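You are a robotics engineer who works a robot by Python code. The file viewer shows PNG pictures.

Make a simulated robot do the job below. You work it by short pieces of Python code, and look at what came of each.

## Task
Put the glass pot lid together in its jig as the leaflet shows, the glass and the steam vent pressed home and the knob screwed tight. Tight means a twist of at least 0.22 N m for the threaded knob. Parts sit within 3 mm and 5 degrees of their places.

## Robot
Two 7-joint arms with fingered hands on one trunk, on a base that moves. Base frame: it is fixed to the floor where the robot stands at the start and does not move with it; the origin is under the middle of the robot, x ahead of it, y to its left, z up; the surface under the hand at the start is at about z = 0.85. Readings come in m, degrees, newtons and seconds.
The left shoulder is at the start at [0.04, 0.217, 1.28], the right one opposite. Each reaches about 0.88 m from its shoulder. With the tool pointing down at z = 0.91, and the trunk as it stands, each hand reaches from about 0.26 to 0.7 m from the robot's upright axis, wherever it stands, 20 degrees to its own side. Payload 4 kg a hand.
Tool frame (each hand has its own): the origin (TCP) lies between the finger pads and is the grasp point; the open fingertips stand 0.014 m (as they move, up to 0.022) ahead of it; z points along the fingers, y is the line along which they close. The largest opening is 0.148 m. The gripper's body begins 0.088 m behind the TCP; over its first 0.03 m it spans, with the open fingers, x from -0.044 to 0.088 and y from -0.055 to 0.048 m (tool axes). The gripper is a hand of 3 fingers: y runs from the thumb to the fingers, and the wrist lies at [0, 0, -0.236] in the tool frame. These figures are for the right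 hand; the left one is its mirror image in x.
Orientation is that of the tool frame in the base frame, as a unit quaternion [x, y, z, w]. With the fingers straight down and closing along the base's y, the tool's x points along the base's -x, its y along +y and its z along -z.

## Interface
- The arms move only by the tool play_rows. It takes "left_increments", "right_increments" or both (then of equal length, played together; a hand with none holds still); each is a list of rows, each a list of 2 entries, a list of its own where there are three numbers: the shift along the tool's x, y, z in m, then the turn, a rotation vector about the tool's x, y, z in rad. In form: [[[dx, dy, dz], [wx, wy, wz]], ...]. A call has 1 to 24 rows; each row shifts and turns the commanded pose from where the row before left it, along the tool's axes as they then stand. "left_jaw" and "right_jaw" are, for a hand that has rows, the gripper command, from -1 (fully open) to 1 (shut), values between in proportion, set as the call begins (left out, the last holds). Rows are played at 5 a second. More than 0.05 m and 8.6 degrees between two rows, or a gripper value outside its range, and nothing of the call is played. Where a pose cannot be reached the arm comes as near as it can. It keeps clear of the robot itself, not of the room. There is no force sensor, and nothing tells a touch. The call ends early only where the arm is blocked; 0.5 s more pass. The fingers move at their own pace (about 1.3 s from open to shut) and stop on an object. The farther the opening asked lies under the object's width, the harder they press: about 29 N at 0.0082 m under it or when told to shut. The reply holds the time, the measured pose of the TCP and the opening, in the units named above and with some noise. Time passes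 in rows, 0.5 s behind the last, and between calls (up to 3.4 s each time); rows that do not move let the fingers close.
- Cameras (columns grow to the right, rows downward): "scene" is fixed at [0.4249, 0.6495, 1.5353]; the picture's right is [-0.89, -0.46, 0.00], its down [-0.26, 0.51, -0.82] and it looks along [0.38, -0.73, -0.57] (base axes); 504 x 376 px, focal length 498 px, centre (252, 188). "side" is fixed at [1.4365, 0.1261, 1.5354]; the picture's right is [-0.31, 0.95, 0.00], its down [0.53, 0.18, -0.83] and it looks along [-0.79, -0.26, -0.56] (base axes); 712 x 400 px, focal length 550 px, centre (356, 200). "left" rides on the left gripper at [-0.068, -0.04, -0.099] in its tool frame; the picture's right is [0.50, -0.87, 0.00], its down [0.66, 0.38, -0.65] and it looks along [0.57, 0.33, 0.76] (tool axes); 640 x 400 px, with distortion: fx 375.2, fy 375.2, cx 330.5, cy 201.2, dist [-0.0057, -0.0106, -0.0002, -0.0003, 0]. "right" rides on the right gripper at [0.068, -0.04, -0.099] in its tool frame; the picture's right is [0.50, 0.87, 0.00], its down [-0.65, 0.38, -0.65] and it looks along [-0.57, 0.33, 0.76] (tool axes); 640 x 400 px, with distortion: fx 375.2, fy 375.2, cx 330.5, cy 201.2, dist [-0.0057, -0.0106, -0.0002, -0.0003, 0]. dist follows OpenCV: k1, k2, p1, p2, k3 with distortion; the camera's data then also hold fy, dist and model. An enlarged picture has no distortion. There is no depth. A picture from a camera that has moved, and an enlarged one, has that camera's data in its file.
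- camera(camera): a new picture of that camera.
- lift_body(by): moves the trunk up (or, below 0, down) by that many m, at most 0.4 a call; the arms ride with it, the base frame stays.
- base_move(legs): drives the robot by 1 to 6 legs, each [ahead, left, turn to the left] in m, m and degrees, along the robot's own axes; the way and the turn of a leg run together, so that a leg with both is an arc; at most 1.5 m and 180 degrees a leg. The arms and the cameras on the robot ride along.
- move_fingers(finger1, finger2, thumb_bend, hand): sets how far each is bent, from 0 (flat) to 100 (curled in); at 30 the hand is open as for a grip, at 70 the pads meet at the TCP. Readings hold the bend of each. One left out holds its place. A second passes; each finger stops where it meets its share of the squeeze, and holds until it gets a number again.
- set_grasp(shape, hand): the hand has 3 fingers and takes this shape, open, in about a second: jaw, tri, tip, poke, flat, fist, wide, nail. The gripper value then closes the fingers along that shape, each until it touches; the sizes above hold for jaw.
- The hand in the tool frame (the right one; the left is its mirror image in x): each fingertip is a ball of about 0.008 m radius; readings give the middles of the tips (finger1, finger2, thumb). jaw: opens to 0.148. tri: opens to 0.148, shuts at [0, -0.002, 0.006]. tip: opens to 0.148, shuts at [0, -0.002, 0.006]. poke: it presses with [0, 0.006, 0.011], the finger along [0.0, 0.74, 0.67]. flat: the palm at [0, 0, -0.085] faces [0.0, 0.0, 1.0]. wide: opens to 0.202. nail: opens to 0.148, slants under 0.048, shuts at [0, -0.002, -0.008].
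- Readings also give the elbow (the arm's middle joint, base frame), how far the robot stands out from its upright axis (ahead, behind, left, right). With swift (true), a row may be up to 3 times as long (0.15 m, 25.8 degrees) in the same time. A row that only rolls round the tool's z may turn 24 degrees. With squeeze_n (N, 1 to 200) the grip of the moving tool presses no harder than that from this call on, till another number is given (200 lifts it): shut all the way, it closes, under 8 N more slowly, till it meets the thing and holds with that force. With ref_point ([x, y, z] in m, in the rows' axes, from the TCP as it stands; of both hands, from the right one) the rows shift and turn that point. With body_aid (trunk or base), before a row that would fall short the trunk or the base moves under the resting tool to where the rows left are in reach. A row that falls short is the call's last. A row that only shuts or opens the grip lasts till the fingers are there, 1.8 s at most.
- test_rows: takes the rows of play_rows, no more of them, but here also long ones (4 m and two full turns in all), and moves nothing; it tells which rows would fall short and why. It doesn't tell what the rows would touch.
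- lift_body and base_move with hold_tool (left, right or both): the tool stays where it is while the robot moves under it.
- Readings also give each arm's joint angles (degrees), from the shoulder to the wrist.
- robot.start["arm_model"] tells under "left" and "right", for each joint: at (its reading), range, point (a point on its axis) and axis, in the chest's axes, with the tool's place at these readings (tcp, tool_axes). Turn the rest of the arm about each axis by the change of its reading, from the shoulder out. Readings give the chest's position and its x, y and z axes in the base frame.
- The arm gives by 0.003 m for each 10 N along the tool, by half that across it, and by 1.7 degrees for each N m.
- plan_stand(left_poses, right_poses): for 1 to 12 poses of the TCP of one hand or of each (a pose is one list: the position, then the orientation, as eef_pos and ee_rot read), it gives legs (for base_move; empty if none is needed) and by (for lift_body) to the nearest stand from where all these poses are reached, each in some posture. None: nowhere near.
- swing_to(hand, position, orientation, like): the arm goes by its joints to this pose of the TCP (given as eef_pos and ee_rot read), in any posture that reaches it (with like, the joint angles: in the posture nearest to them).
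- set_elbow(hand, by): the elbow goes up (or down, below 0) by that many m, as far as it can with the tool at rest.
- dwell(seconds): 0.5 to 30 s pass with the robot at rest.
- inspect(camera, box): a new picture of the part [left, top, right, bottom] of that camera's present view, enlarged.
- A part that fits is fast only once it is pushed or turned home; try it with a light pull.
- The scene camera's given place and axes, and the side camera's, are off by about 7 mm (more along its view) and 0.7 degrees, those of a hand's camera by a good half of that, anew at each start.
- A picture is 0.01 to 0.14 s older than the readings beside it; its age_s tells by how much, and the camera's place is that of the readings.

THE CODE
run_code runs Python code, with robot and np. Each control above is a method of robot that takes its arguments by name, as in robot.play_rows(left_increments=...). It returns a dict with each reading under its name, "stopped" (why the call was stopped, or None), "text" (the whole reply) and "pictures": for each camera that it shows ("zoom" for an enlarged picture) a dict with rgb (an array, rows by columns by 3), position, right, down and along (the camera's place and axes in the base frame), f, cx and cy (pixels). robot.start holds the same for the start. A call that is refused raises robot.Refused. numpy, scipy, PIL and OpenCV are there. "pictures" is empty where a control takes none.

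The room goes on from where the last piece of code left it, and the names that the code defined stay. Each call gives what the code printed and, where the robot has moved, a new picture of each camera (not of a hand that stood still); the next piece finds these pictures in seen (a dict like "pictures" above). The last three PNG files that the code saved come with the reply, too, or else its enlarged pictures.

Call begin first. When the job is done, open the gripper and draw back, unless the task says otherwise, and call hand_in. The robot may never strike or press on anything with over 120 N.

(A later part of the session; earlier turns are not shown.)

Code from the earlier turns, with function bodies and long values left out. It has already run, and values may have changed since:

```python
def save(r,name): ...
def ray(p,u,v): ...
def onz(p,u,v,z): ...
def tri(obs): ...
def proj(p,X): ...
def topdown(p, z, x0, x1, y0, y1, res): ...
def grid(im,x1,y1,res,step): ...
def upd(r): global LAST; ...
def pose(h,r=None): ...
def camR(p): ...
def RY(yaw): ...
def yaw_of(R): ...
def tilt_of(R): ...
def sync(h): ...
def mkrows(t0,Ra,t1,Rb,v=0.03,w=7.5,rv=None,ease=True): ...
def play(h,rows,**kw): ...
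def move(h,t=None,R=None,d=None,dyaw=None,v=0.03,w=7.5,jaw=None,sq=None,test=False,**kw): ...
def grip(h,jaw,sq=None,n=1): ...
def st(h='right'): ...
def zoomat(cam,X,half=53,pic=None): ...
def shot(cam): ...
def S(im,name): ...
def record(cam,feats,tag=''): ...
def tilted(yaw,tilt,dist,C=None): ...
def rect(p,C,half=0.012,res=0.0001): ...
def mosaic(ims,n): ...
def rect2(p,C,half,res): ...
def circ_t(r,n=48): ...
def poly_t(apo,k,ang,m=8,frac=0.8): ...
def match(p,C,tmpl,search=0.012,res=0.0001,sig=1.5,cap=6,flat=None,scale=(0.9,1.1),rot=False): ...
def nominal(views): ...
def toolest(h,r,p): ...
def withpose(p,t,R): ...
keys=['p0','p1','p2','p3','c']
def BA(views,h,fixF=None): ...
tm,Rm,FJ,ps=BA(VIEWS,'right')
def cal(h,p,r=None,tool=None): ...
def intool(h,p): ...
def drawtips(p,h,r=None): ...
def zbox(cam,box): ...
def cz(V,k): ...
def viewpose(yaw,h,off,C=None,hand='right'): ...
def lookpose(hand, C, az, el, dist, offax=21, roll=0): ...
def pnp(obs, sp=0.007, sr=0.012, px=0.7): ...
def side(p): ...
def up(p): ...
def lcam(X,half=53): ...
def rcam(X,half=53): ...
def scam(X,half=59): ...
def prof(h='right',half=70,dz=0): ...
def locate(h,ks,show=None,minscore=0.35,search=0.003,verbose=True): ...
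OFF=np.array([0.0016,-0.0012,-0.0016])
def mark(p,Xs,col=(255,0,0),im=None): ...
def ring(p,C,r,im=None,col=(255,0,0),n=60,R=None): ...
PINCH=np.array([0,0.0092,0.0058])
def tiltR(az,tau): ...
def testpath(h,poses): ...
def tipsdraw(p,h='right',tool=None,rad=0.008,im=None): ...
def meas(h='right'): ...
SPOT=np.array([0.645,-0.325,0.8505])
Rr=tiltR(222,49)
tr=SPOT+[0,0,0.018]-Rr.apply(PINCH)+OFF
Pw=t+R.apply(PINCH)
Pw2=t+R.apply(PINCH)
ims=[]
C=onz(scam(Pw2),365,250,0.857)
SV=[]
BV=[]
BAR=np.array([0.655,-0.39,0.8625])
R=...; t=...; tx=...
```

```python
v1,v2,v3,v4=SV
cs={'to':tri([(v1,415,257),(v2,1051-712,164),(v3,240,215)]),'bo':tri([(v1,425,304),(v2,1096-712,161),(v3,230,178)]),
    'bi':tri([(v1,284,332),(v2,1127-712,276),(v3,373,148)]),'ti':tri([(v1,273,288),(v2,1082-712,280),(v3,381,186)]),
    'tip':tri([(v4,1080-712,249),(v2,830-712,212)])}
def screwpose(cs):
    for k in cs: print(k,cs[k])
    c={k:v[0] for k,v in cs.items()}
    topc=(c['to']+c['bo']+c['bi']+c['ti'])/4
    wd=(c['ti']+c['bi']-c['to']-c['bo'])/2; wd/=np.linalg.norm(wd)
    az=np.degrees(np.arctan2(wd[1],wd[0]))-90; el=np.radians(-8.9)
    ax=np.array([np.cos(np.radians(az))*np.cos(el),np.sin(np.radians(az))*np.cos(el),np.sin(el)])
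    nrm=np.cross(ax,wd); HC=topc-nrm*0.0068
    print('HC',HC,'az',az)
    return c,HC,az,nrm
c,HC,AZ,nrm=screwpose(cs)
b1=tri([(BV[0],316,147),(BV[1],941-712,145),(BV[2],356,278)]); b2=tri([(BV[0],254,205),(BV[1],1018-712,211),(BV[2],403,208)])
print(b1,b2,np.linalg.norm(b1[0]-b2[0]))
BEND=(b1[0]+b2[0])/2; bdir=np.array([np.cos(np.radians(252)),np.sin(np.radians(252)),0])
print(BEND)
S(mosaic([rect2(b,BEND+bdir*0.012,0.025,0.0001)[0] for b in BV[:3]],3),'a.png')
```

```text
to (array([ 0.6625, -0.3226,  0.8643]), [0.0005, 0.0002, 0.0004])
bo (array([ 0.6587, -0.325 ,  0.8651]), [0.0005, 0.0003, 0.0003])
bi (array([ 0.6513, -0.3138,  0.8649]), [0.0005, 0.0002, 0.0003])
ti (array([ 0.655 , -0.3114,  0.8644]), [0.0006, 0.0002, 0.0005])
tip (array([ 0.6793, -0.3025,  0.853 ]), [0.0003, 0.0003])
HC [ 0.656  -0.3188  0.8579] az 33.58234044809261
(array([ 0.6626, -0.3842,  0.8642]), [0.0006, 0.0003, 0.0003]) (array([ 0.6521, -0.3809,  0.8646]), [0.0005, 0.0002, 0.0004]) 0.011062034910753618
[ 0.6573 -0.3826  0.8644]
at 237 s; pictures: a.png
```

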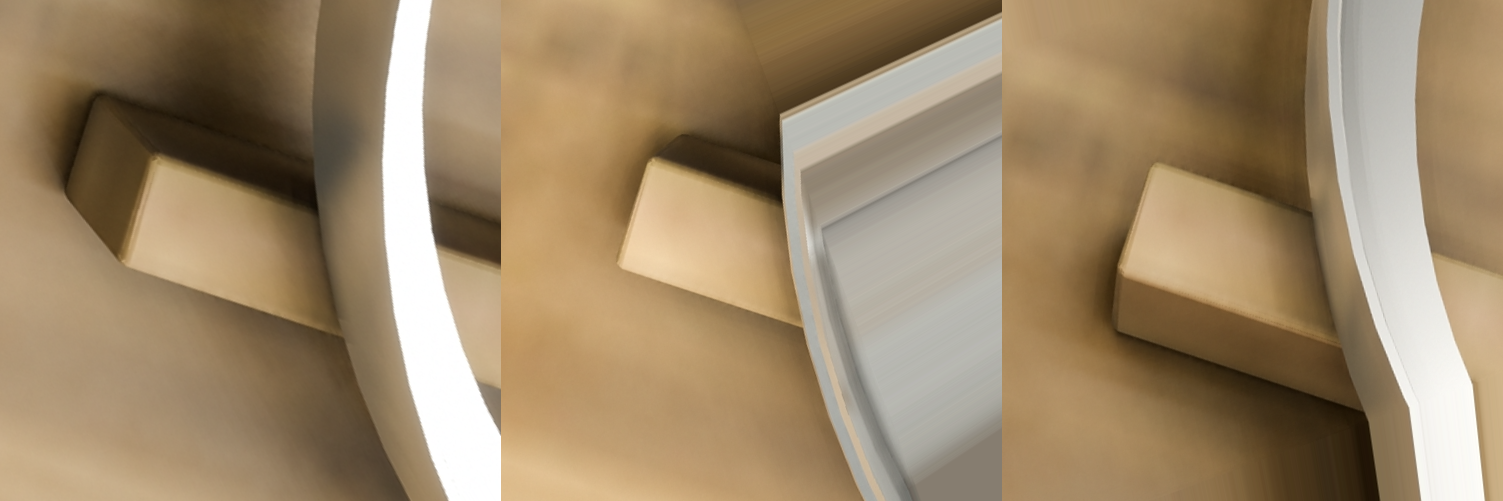

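```python
GP=HC+nrm*0.004
Rp=tiltR(AZ+180,-35); tp=GP-Rp.apply(PINCH)
PIN=FJ['p3'].copy()
for az in (215,230,245):
    Rr=tiltR(az,62); tr=PIN+[0,0,0.003]-Rr.apply(PINCH)
    tx=testpath('right',[([0.655,-0.32,0.95],RY(60)),([0.655,-0.32,0.95],tiltR(AZ+180,0)),(tp+[0,0,0.05],Rp),(tp,Rp),(tp+[0,0,0.03],Rp),(tr+[0,0,0.03],tiltR(az,0)),(tr+[0,0,0.03],Rr),(tr,Rr)]); print(az,tx.split('\n')[0][:170])
move('right',[0.655,-0.32,0.95],RY(60)); move('right',[0.655,-0.32,0.95],tiltR(AZ+180,0))
upd(robot.move_fingers(finger1=61,finger2=61,thumb_bend=100,hand='right')); upd(robot.dwell(seconds=1))
move('right',tp+[0,0,0.03]+OFF,Rp,v=0.015,w=5)
t,R=meas(); e=tp+[0,0,0.03]-t; print(e*1000)
move('right',d=e*0.7+[0,0,-0.022],v=0.006)
t,R=meas(); print((tp-t)*1000); st(); print(LAST['right_fingertips'])
L=lcam(GP+[0.02,0,0.012],80); S(up(mark(L,GP,(255,255,0),tipsdraw(L,tool=(t,R)))),'a.png'); Sd=scam(GP+[0,0,0.005]); S(mark(Sd,GP,(255,255,0),tipsdraw(Sd,tool=(t,R))),'b.png')
z=rcam(GP,70); S(mark(z,t+R.apply(PINCH),(0,255,0),mark(z,list(c.values()),(255,255,0),tipsdraw(z,tool=z['tool']))),'c.png')
```

```text
16 rows
215 every row is in reach
16 rows
230 every row is in reach
16 rows
245 every row is in reach
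[ 0.4271 -0.5148 -0.7619]
[-0.1687  0.2225 -7.3717]
right pos [ 0.6656 -0.3131  0.869 ] yaw 123.5 tilt [-27.29 -17.78] meas-cmd mm [-1.8  0.9  1.8] rot [ 0.44 -0.14 -0.08] open 0.0364 J [82.8, 21.6, -124.3, 58.4, -109.5, 109.2, -34.6] clk 250.5
[[0.0213, 0.0119, 0.0062], [-0.0212, 0.012, 0.0058], [-0.0002, 0.0283, -0.0376]]
at 250 s; pictures: scene, right, side, a.png, b.png, c.png
```

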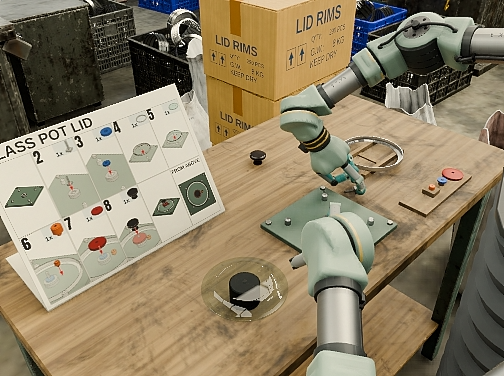

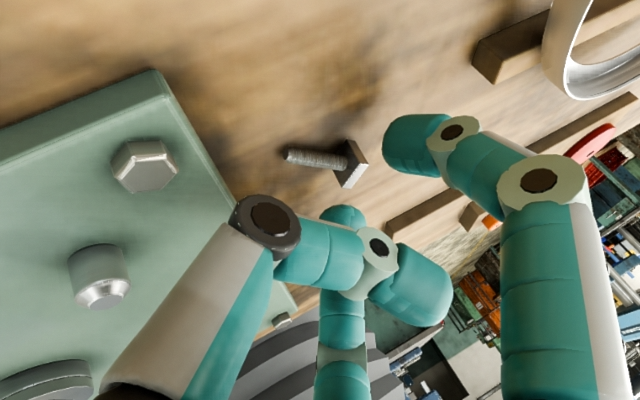

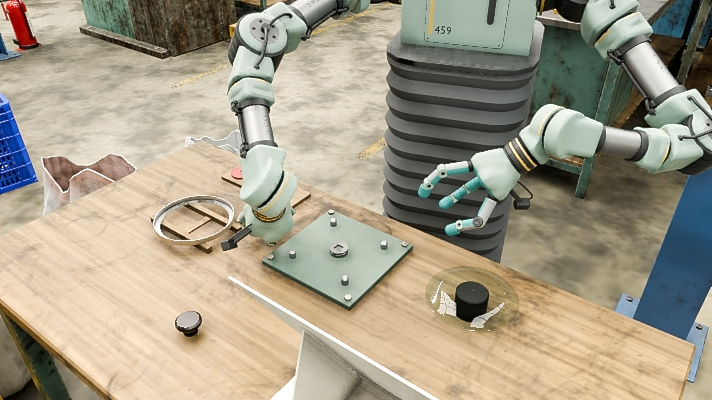

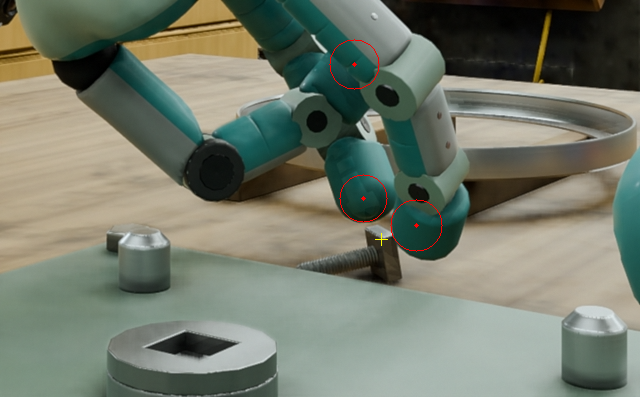

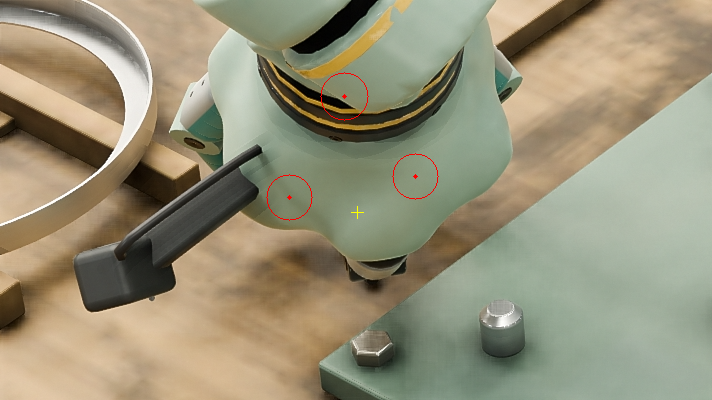

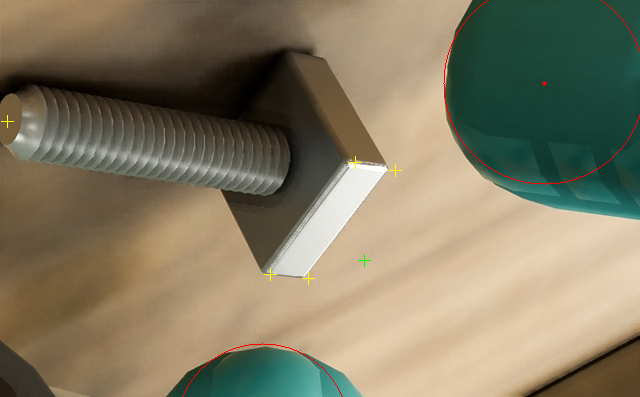

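```python
move('right',d=[0.0002,0.0004,-0.0072],v=0.003)
upd(robot.move_fingers(finger1=63.5,finger2=63.5,hand='right'))
t,R=meas(); print((tp-t)*1000,LAST['right_fingertips'])
ims=[]
z=rcam(GP,70); ims.append(mark(z,t+R.apply(PINCH),(0,255,0),mark(z,list(c.values()),(255,255,0),tipsdraw(z,tool=z['tool'])))); ims.append(up(lcam(GP)))
upd(robot.move_fingers(finger1=66.8,finger2=66.8,hand='right')); t,R=meas(); print((tp-t)*1000,LAST['right_fingertips'])
z=rcam(GP,70); ims.append(mark(z,t+R.apply(PINCH),(0,255,0),mark(z,list(c.values()),(255,255,0),tipsdraw(z,tool=z['tool'])))); ims.append(up(lcam(GP)))
move('right',d=[0,0,0.008],v=0.003); t,R=meas(); print(LAST['right_fingertips'])
z=cal('right',zbox('right',[280,135,420,223])); ims.append(tipsdraw(z,tool=z['tool'])); ims.append(up(lcam(GP)))
S(mosaic(ims,2),'a.png')
```

```text
[-0.001  -0.144  -0.0143] [[0.0182, 0.0095, 0.0053], [-0.0181, 0.0113, 0.0052], [-0.0002, 0.0283, -0.0376]]
[ 0.0005 -0.3348  0.084 ] [[0.0131, 0.0074, 0.006], [-0.0132, 0.007, 0.0057], [-0.0002, 0.0283, -0.0376]]
[[0.0131, 0.0074, 0.006], [-0.0132, 0.007, 0.0057], [-0.0002, 0.0283, -0.0376]]
at 257 s; pictures: scene, side, a.png
```

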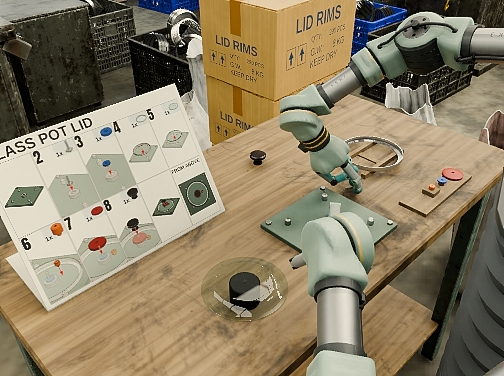

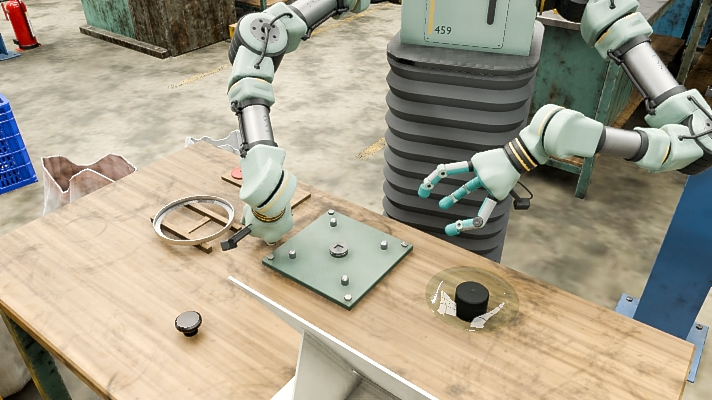

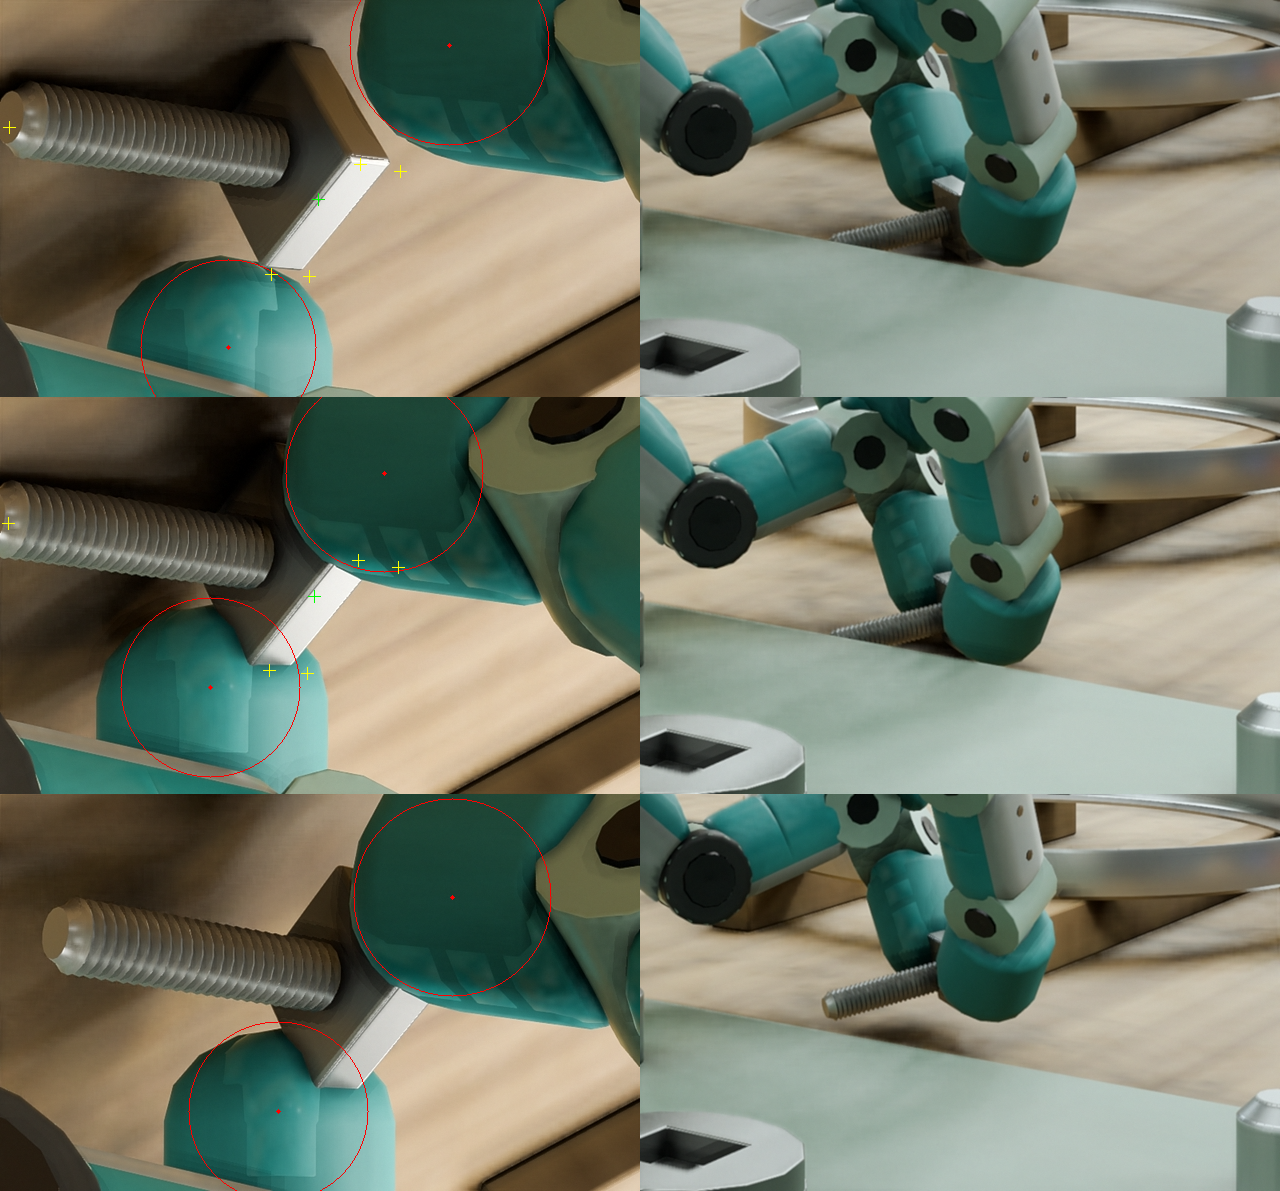

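```python
ah=np.array([np.cos(np.radians(AZ)),np.sin(np.radians(AZ)),0]); axw=ah*np.cos(np.radians(8.9))-np.array([0,0,1])*np.sin(np.radians(8.9))
HCt=Rp.inv().apply(HC+ah*0.0014-tp); AXt=Rp.inv().apply(axw); BASEt=HCt-AXt*0.0024
print(HCt,AXt)
move('right',d=[0,0,0.025],v=0.006)
R1=tiltR(225,0); move('right',np.array([0.68,-0.29,0.905])-R1.apply(PINCH)+OFF,R1,v=0.008,w=3)
Rr=tiltR(228,63); print(Rr.apply(AXt))
tr=PIN-Rr.apply(BASEt)
tx=move('right',tr+[0,0,0.022]+OFF,Rr,test=True); print(tx)
if tx.startswith('every'):
    move('right',tr+[0,0,0.022]+OFF,Rr,v=0.008,w=3)
    move('right',d=[0,0,-0.01],v=0.004)
t,R=meas(); st(); print((tr-t)*1000,LAST['right_elbow'])
def axisdraw(p,X,im=None,zs=(0,0.005,0.012,0.02,0.031,0.043),col=(255,0,0)):
    return mark(p,[np.array(X)+[0,0,k] for k in zs],col,im)
L=lcam(PIN+[0,0,0.018]); S(up(axisdraw(L,PIN)),'a.png'); Sd=scam(PIN+[0,0,0.018]); S(axisdraw(Sd,PIN),'b.png')
z=rcam(PIN+[0,0,0.018],80); S(axisdraw(z,PIN),'c.png')
```

```text
[0.     0.0063 0.0086] [ 0.     -0.898  -0.4399]
[0.0105 0.0117 0.9999]
every row is in reach
right fingertips at the last pose, as now bent (base frame): [[0.713, -0.254, 0.903], [0.694, -0.236, 0.903], [0.671, -0.281, 0.904]]
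right pos [ 0.7016 -0.2471  0.9027] yaw 138.1 tilt [34.   38.09] meas-cmd mm [-2.6  0.9  2.9] rot [0.2  0.19 0.11] open 0.0353 J [36.3, 61.8, -68.2, 100.6, -70.7, 10.9, -57.5] clk 270.0
[  0.9343   0.186  -12.8309] [0.3426, -0.5468, 1.1248]
at 270 s; pictures: scene, right, side, a.png, b.png, c.png
```

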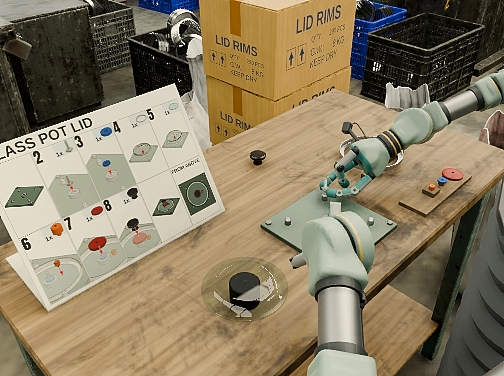

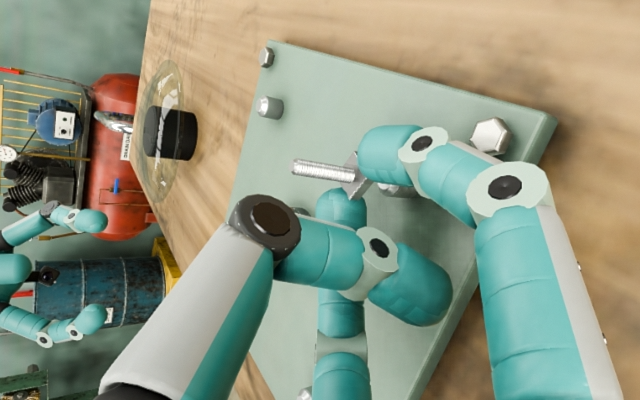

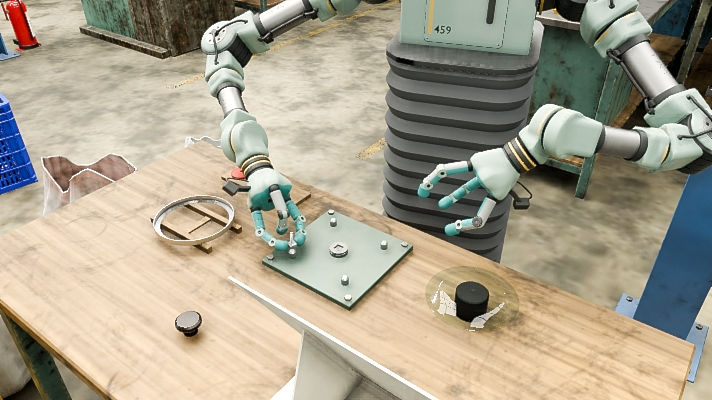

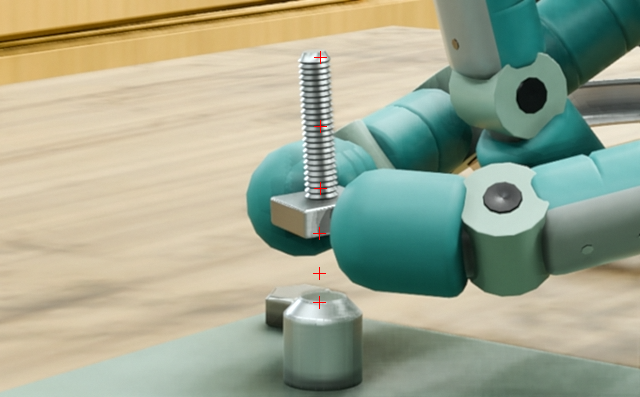

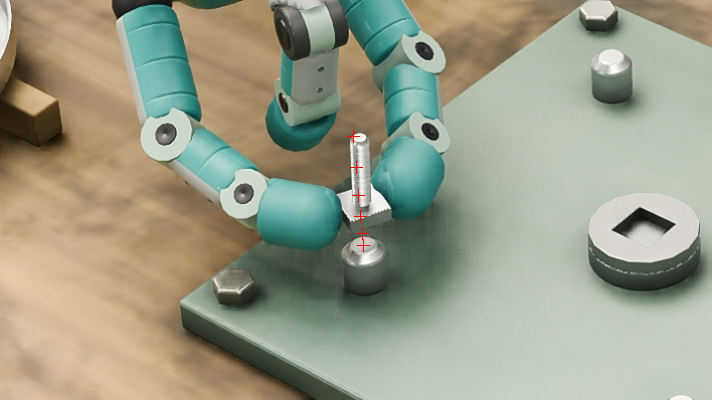

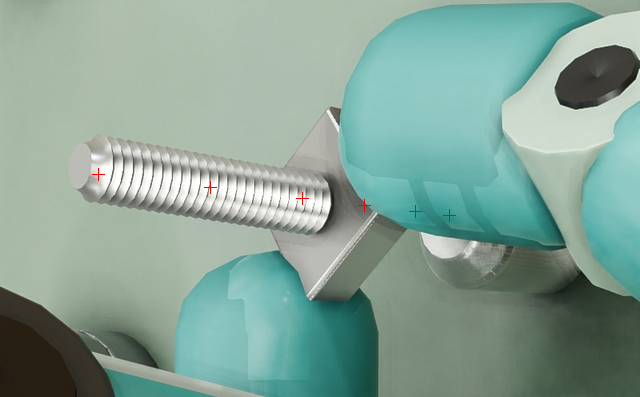

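```python
move('right',d=[0.0002,-0.001,-0.0095],v=0.003)
ims=[]
for dz in (0,-0.003,-0.001):
    if dz: move('right',d=[0,0,dz],v=0.001)
    t,R=meas(); print((tr-t)*1000,LAST['right_fingertips'][:2]); st()
    L=lcam(PIN+[0,0,0.012]); ims.append(up(axisdraw(L,PIN))); Sd=scam(PIN+[0,0,0.012]); ims.append(axisdraw(Sd,PIN))
S(mosaic(ims,2),'a.png')
```

```text
[ 0.7422  1.7004 -1.3613] [[0.0131, 0.0074, 0.006], [-0.0132, 0.007, 0.0057]]
right pos [ 0.7024 -0.2492  0.8908] yaw 138.0 tilt [34.08 37.99] meas-cmd mm [-2.  -0.2  0.5] rot [0.07 0.13 0.03] open 0.0353 J [33.5, 60.5, -65.3, 99.0, -69.2, 12.3, -61.3] clk 272.0
[ 0.7097  1.3173 -0.5914] [[0.0131, 0.0074, 0.006], [-0.0132, 0.007, 0.0057]]
right pos [ 0.7028 -0.2483  0.89  ] yaw 138.0 tilt [34.08 37.99] meas-cmd mm [-1.6  0.7  2.7] rot [0.07 0.13 0.03] open 0.0353 J [33.0, 60.3, -64.8, 98.8, -68.9, 12.4, -61.9] clk 273.8
[0.8623 0.57   1.4117] [[0.0129, 0.0071, 0.0053], [-0.0132, 0.007, 0.0057]]
right pos [ 0.7016 -0.2473  0.8883] yaw 138.0 tilt [34.08 37.99] meas-cmd mm [-2.8  1.7  2. ] rot [0.07 0.13 0.03] open 0.0353 J [32.7, 60.1, -64.4, 98.5, -68.7, 12.6, -62.5] clk 275.1
at 275 s; pictures: scene, right, side, a.png
```

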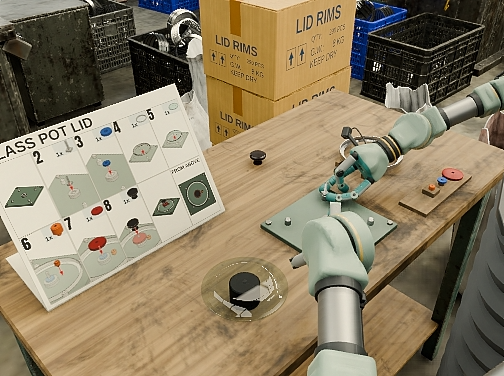

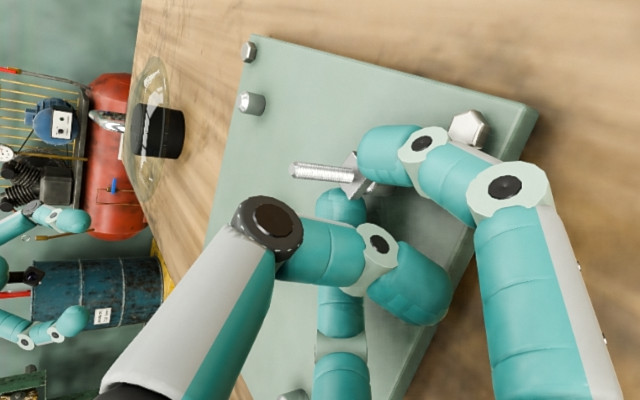

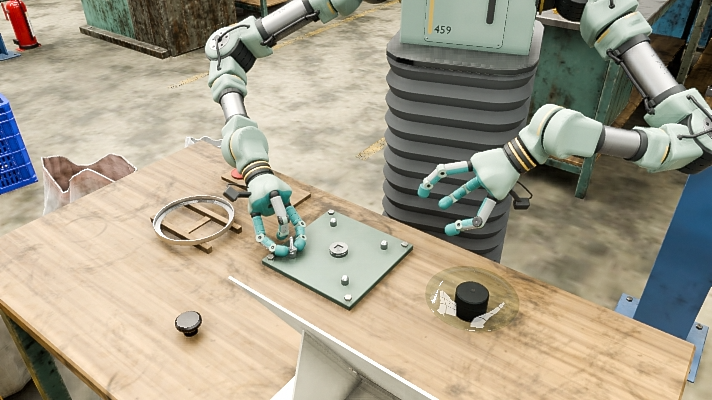

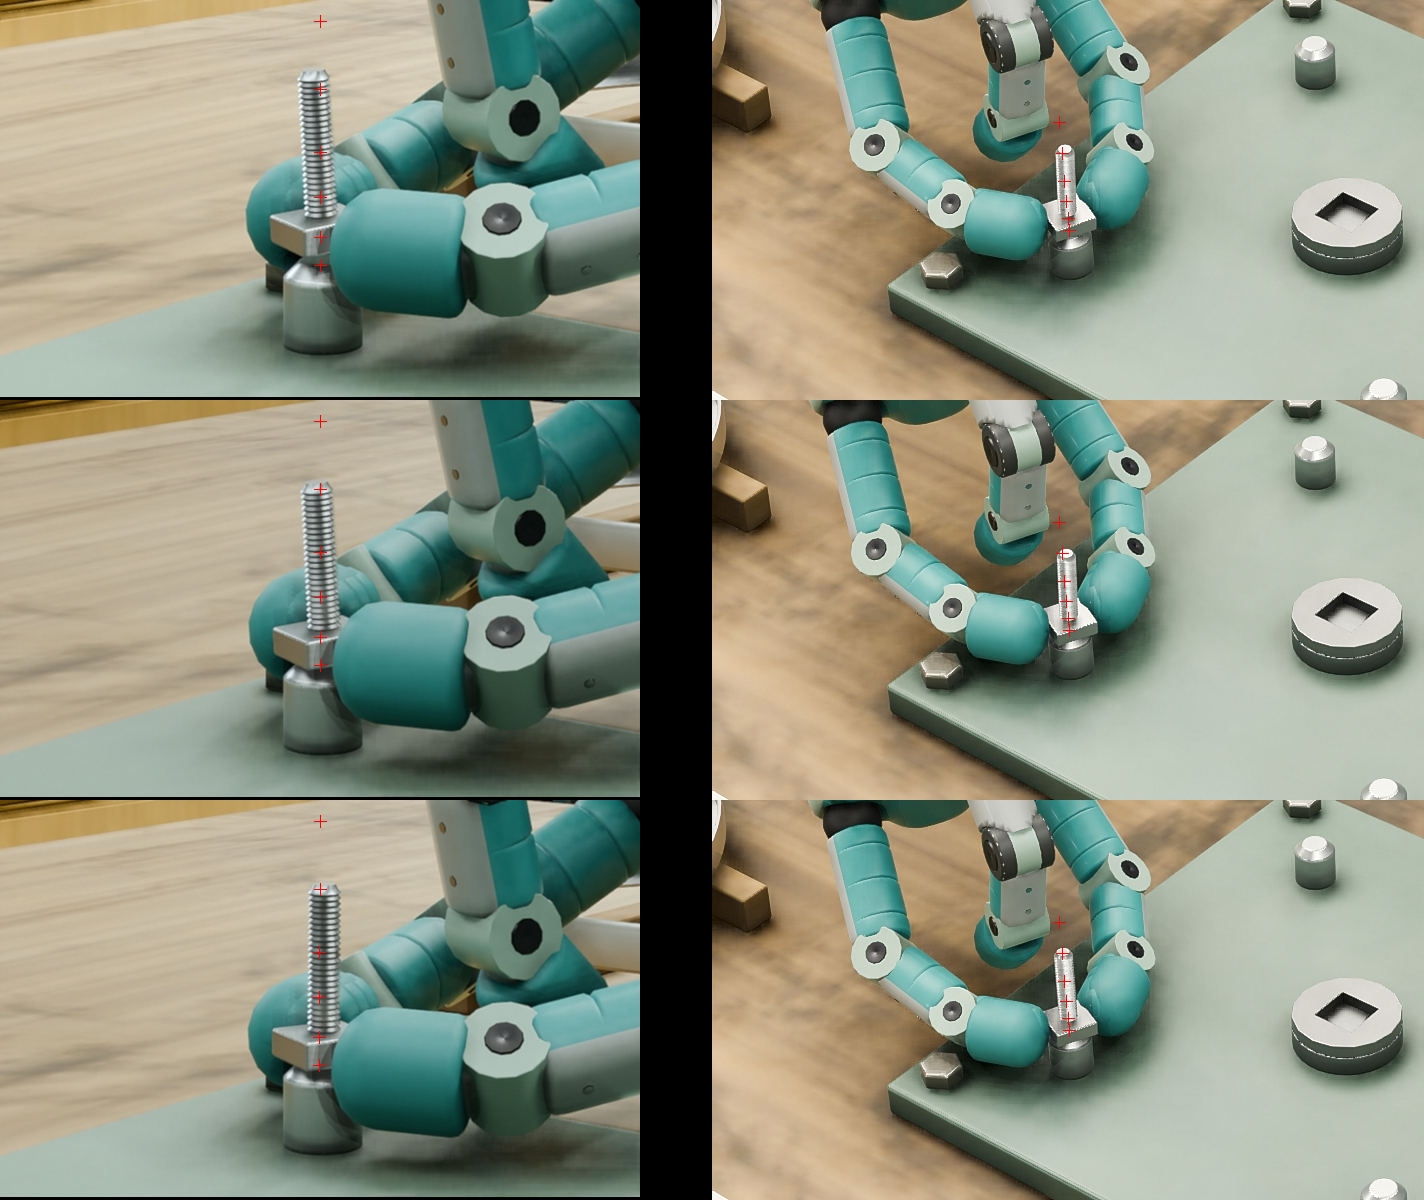

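```python
upd(robot.move_fingers(finger1=63.3,finger2=63.3,hand='right')); upd(robot.dwell(seconds=0.5)); print(LAST['right_fingertips'])
L=lcam(PIN+[0,0,0.012]); S(up(axisdraw(L,PIN)),'a.png'); Sd=scam(PIN+[0,0,0.012]); S(axisdraw(Sd,PIN),'b.png')
```

```text
[[0.018, 0.0113, 0.0061], [-0.0181, 0.0105, 0.0062], [-0.0002, 0.0283, -0.0376]]
at 277 s; pictures: scene, side, a.png, b.png
```

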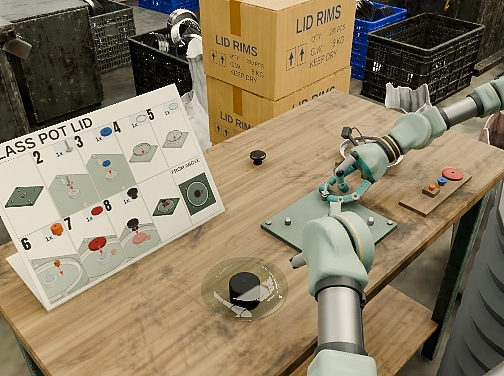

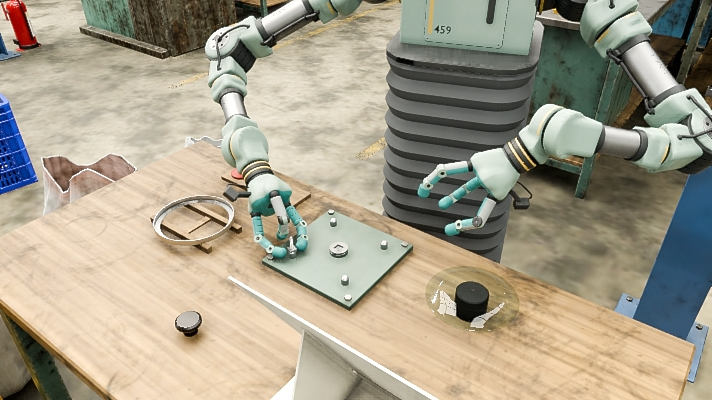

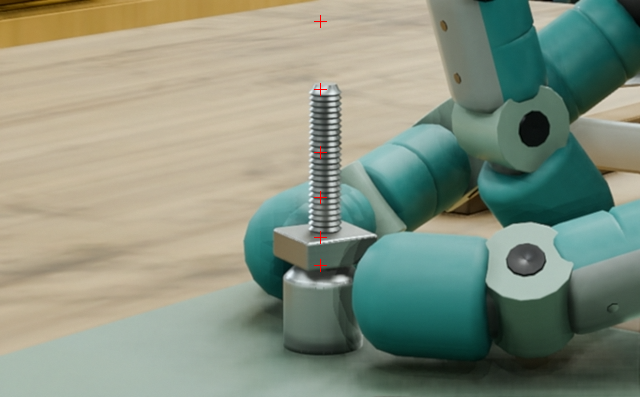

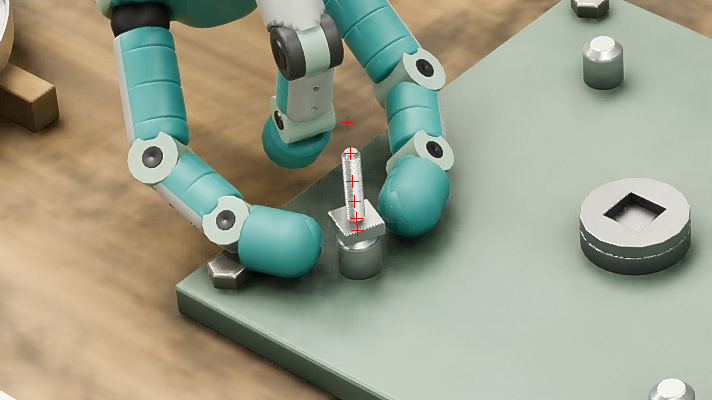

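```python
bk=np.array([np.cos(np.radians(228)),np.sin(np.radians(228)),0])
move('right',d=[0,0,0.003],v=0.002)
upd(robot.move_fingers(finger1=61.5,finger2=61.5,hand='right'))
move('right',d=bk*0.025+[0,0,0.015],v=0.004)
move('right',d=bk*0.01+[0,0,0.04],v=0.01)
move('right',[0.69,-0.26,0.97],RY(138),v=0.015,w=5)
upd(robot.set_grasp(shape='tri',hand='right')); print(LAST['right_fingertips'])
C=PIN+[0,0,0.015]; SV=[]
for yaw,h,off in [(150,0.075,0.02),(40,0.075,0.02)]:
    t,R=viewpose(yaw,h,off,C)
    move('right',t,R); tool=locate('right',['p0','p1','p2','c']); pf=cal('right',shot('right'),tool=tool)
    SV.append(cal('right',zoomat('right',C,pic=pf),tool=tool))
S(mosaic([z['rgb'] for z in SV]+[rect2(z,PIN+[0,0,0.0048],0.015,0.0001)[0] for z in SV],2),'a.png')
```

```text
[[0.0693, 0.0401, 0.0075], [-0.0694, 0.0397, 0.0063], [-0.0001, -0.0783, 0.0073]]
right located [ 0.7245 -0.2412  0.9686] yaw 149.95 tilt [-0.44 -0.02] vs reading mm [0.18 0.45 0.36] [('p0', np.float64(0.56)), ('p1', np.float64(0.58)), ('c', np.float64(0.85))] res px 0.8
right located [ 0.6958 -0.2607  0.9687] yaw 40.09 tilt [-0.28  0.13] vs reading mm [ 0.16 -0.38 -0.04] [('p0', np.float64(0.66)), ('p1', np.float64(0.56)), ('p2', np.float64(0.45)), ('c', np.float64(0.89))] res px 1.0
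at 293 s; pictures: scene, right, side, a.png
```

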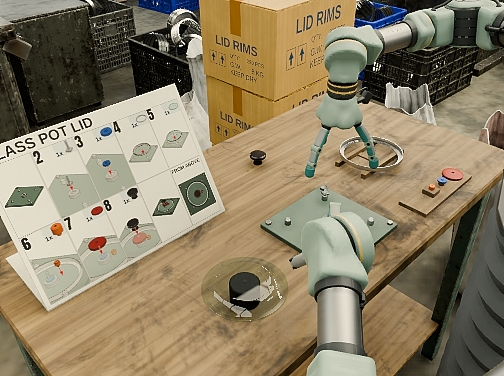

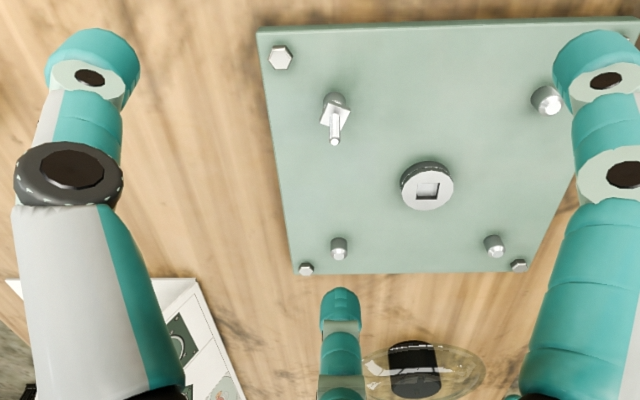

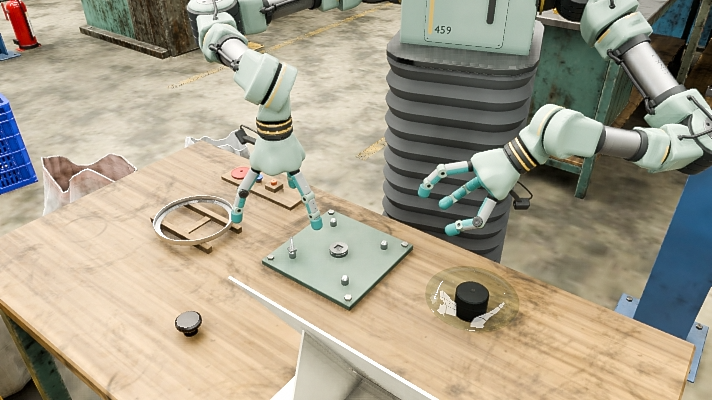

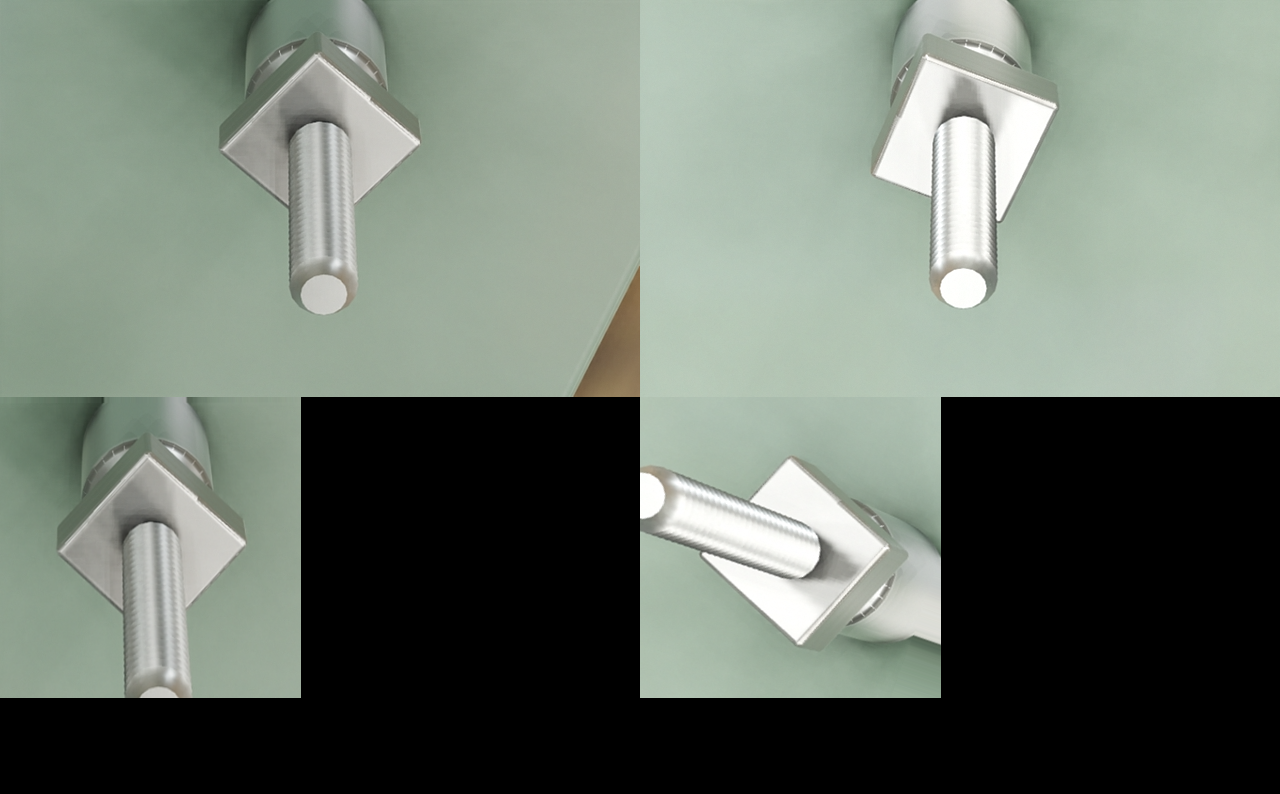

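```python
TIP,e=tri([(SV[0],323.5,294.5),(SV[1],963-640,288)]); print(TIP,e,(TIP-PIN)*1000)
hz=PIN[2]+0.0048
a1=onz(SV[0],221,149,hz)-onz(SV[0],420,143,hz); a2=onz(SV[1],873-640,175,hz)-onz(SV[1],1057-640,107,hz)
SYAW=np.mean([np.degrees(np.arctan2(a[1],a[0])) for a in (a1,a2)])-45; print('screw yaw',SYAW,[np.degrees(np.arctan2(a[1],a[0])) for a in (a1,a2)])
PSI=50-(71.9-SYAW); print(PSI)
move('right',np.array([TIP[0],TIP[1],0.95])+OFF,RY(PSI))
upd(robot.move_fingers(finger1=62,finger2=62,thumb_bend=62,hand='right'))
tg=np.array([TIP[0],TIP[1],TIP[2]-0.002])
move('right',tg+[0,0,0.02]+OFF,v=0.01)
t,R=meas(); e=tg+[0,0,0.02]-t; print(e*1000)
move('right',d=e*0.7+[0,0,-0.02],v=0.005)
upd(robot.move_fingers(finger1=65.5,finger2=65.5,thumb_bend=65.5,hand='right'))
t,R=meas(); print((tg-t)*1000,LAST['right_fingertips'])
z=rcam(TIP-[0,0,0.012],80); S(mark(z,[t+R.apply([0,0,k]) for k in (t[2]-TIP[2],0.006,t[2]-hz)]),'a.png')
L=lcam(TIP-[0,0,0.01]); S(up(tipsdraw(L,tool=(t,R))),'b.png'); Sd=scam(TIP-[0,0,0.01]); S(tipsdraw(Sd,tool=(t,R)),'c.png')
```

```text
[ 0.7055 -0.2434  0.908 ] [0.0, 0.0] [-0.2799 -0.1309 30.5122]
screw yaw 2.296856378925497 [np.float64(92.12862180057405), np.float64(2.4650909572769364)]
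-19.60314362107451
[ 1.3853 -0.3914  0.0828]
[0.238  0.6229 0.1446] [[0.0153, 0.0094, 0.006], [-0.0146, 0.0089, 0.0063], [-0.0004, -0.0173, 0.0051]]
at 302 s; pictures: scene, right, side, a.png, b.png, c.png
```

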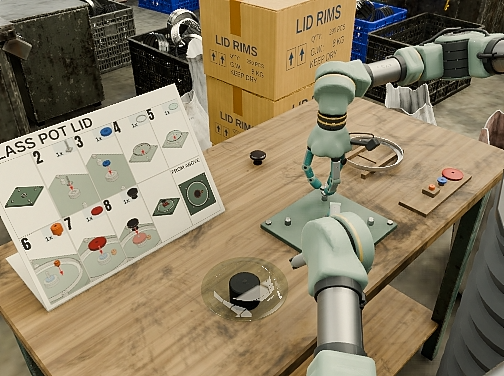

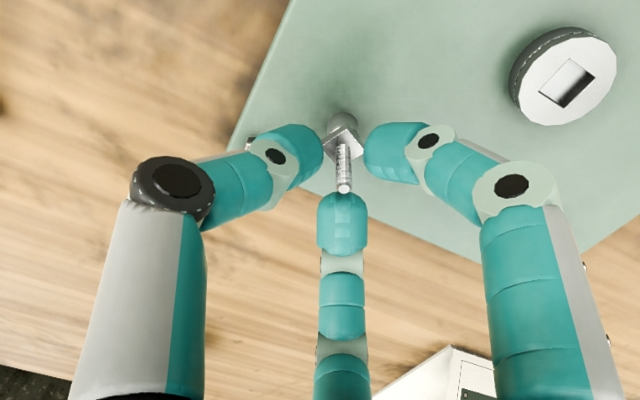

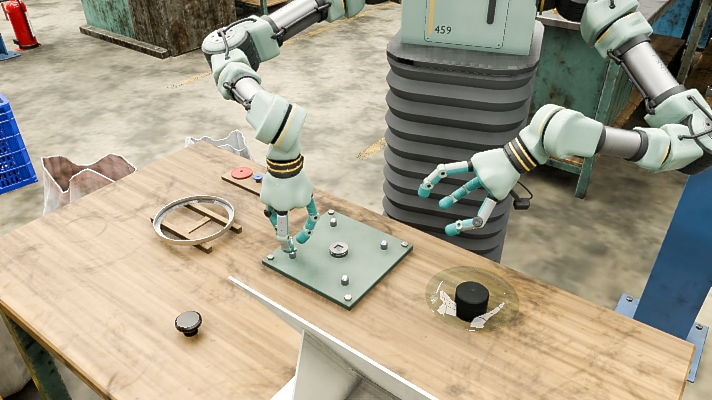

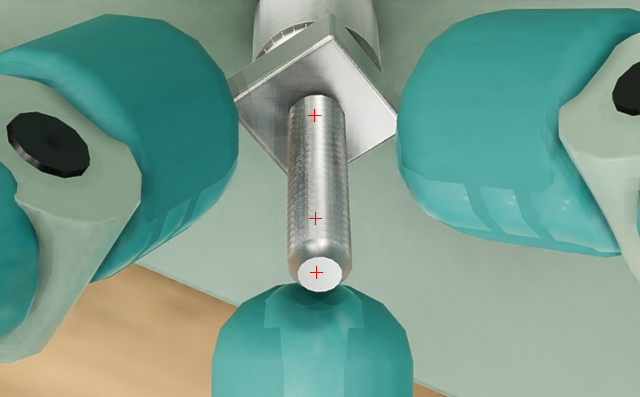

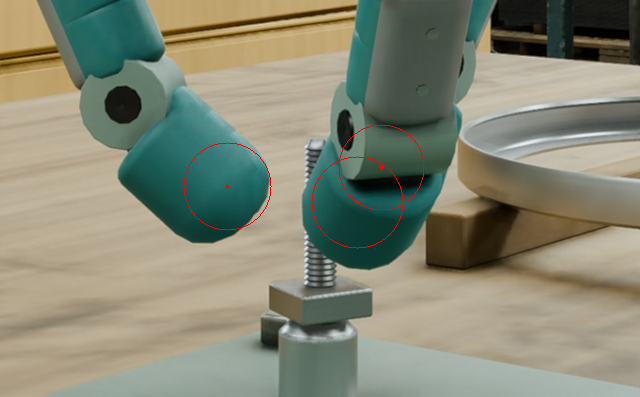

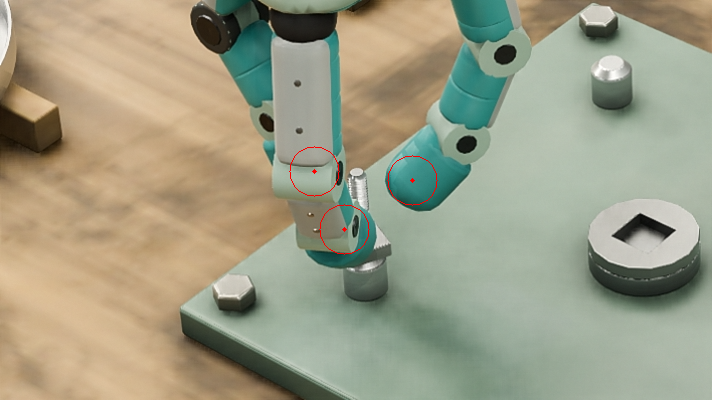

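```python
SYAW=47.3; PSI=50-(71.9-SYAW)
move('right',R=RY(PSI),w=5)
t,R=meas(); print((tg-t)*1000)
z=rcam(TIP-[0,0,0.012],80); S(mark(z,[t+R.apply([0,0,k]) for k in (t[2]-TIP[2],0.006,t[2]-hz)]),'a.png')
m=match(z,TIP,circ_t(0.0019),search=0.002,sig=1.0,flat=0.0013); S(m['vis'],'b.png'); print((m['X']-t)*1000,m['score'],m['uv'])
```

```text
[ 0.0773  0.6314 -0.3577]
[-0.2064  0.3439  1.6423] 0.9548424410048305 [324.2559 273.9198]
at 305 s; pictures: scene, right, side, a.png, b.png
```

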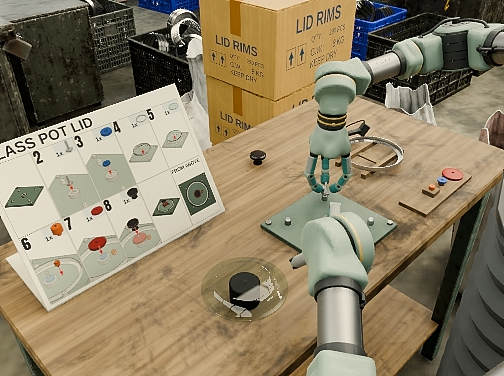

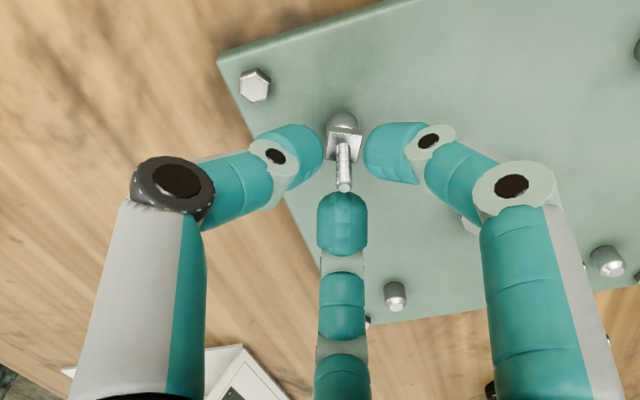

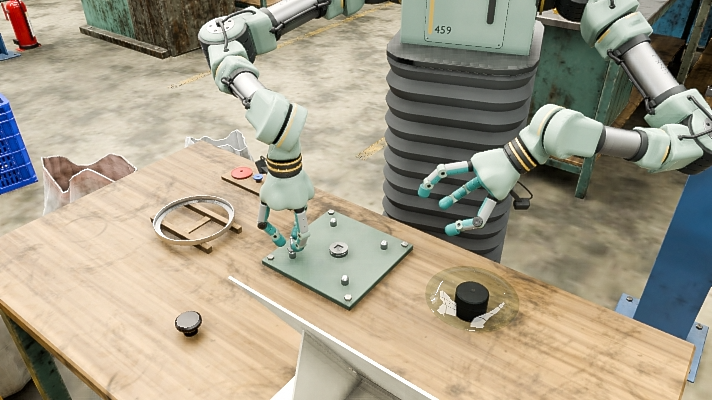

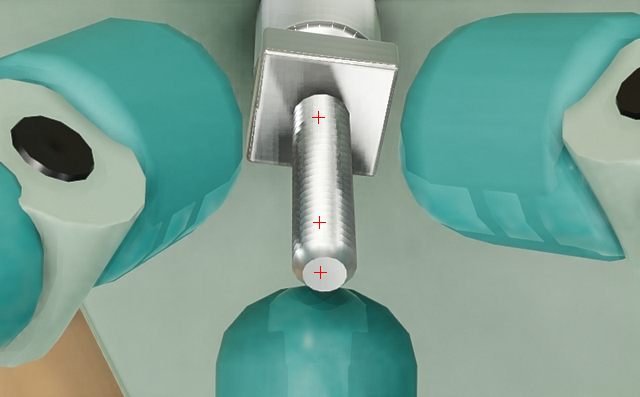

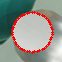

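```python
move('right',d=[-0.0001,0.0003,0])
ims=[]
def both(X):
    z=cal('right',zbox('right',[280,115,410,196])); ims.append(z['rgb']); ims.append(up(axisdraw(lcam(X),PIN)))
upd(robot.move_fingers(finger1=67.3,finger2=67.3,thumb_bend=67.3,hand='right')); print(LAST['right_fingertips'])
upd(robot.move_fingers(finger1=69.2,finger2=69.2,thumb_bend=69.2,hand='right')); upd(robot.dwell(seconds=0.5)); print(LAST['right_fingertips'],LAST['right_bend'],LAST['right_opening'])
both(TIP-[0,0,0.015])
move('right',d=[0,0,0.003],v=0.001); upd(robot.dwell(seconds=0.5)); print(LAST['right_fingertips']); both(TIP-[0,0,0.015])
upd(robot.dwell(seconds=8)); print(LAST['right_fingertips']); both(TIP-[0,0,0.015])
S(mosaic(ims,2),'a.png')
```

```text
[[0.0126, 0.0064, 0.0061], [-0.0119, 0.007, 0.0054], [-0.0007, -0.0125, 0.0062]]
[[0.0093, 0.0035, 0.0062], [-0.0068, 0.005, 0.0065], [0.0005, -0.0101, 0.0067]] [69.0, 70.0, 69.0] 0.0018
[[0.0076, 0.0054, 0.0047], [-0.0096, 0.0048, 0.0068], [0.0, -0.0089, 0.0065]]
[[0.0096, 0.0052, 0.0069], [-0.006, 0.007, 0.0049], [-0.0001, -0.008, 0.005]]
at 319 s; pictures: scene, right, side, a.png
```

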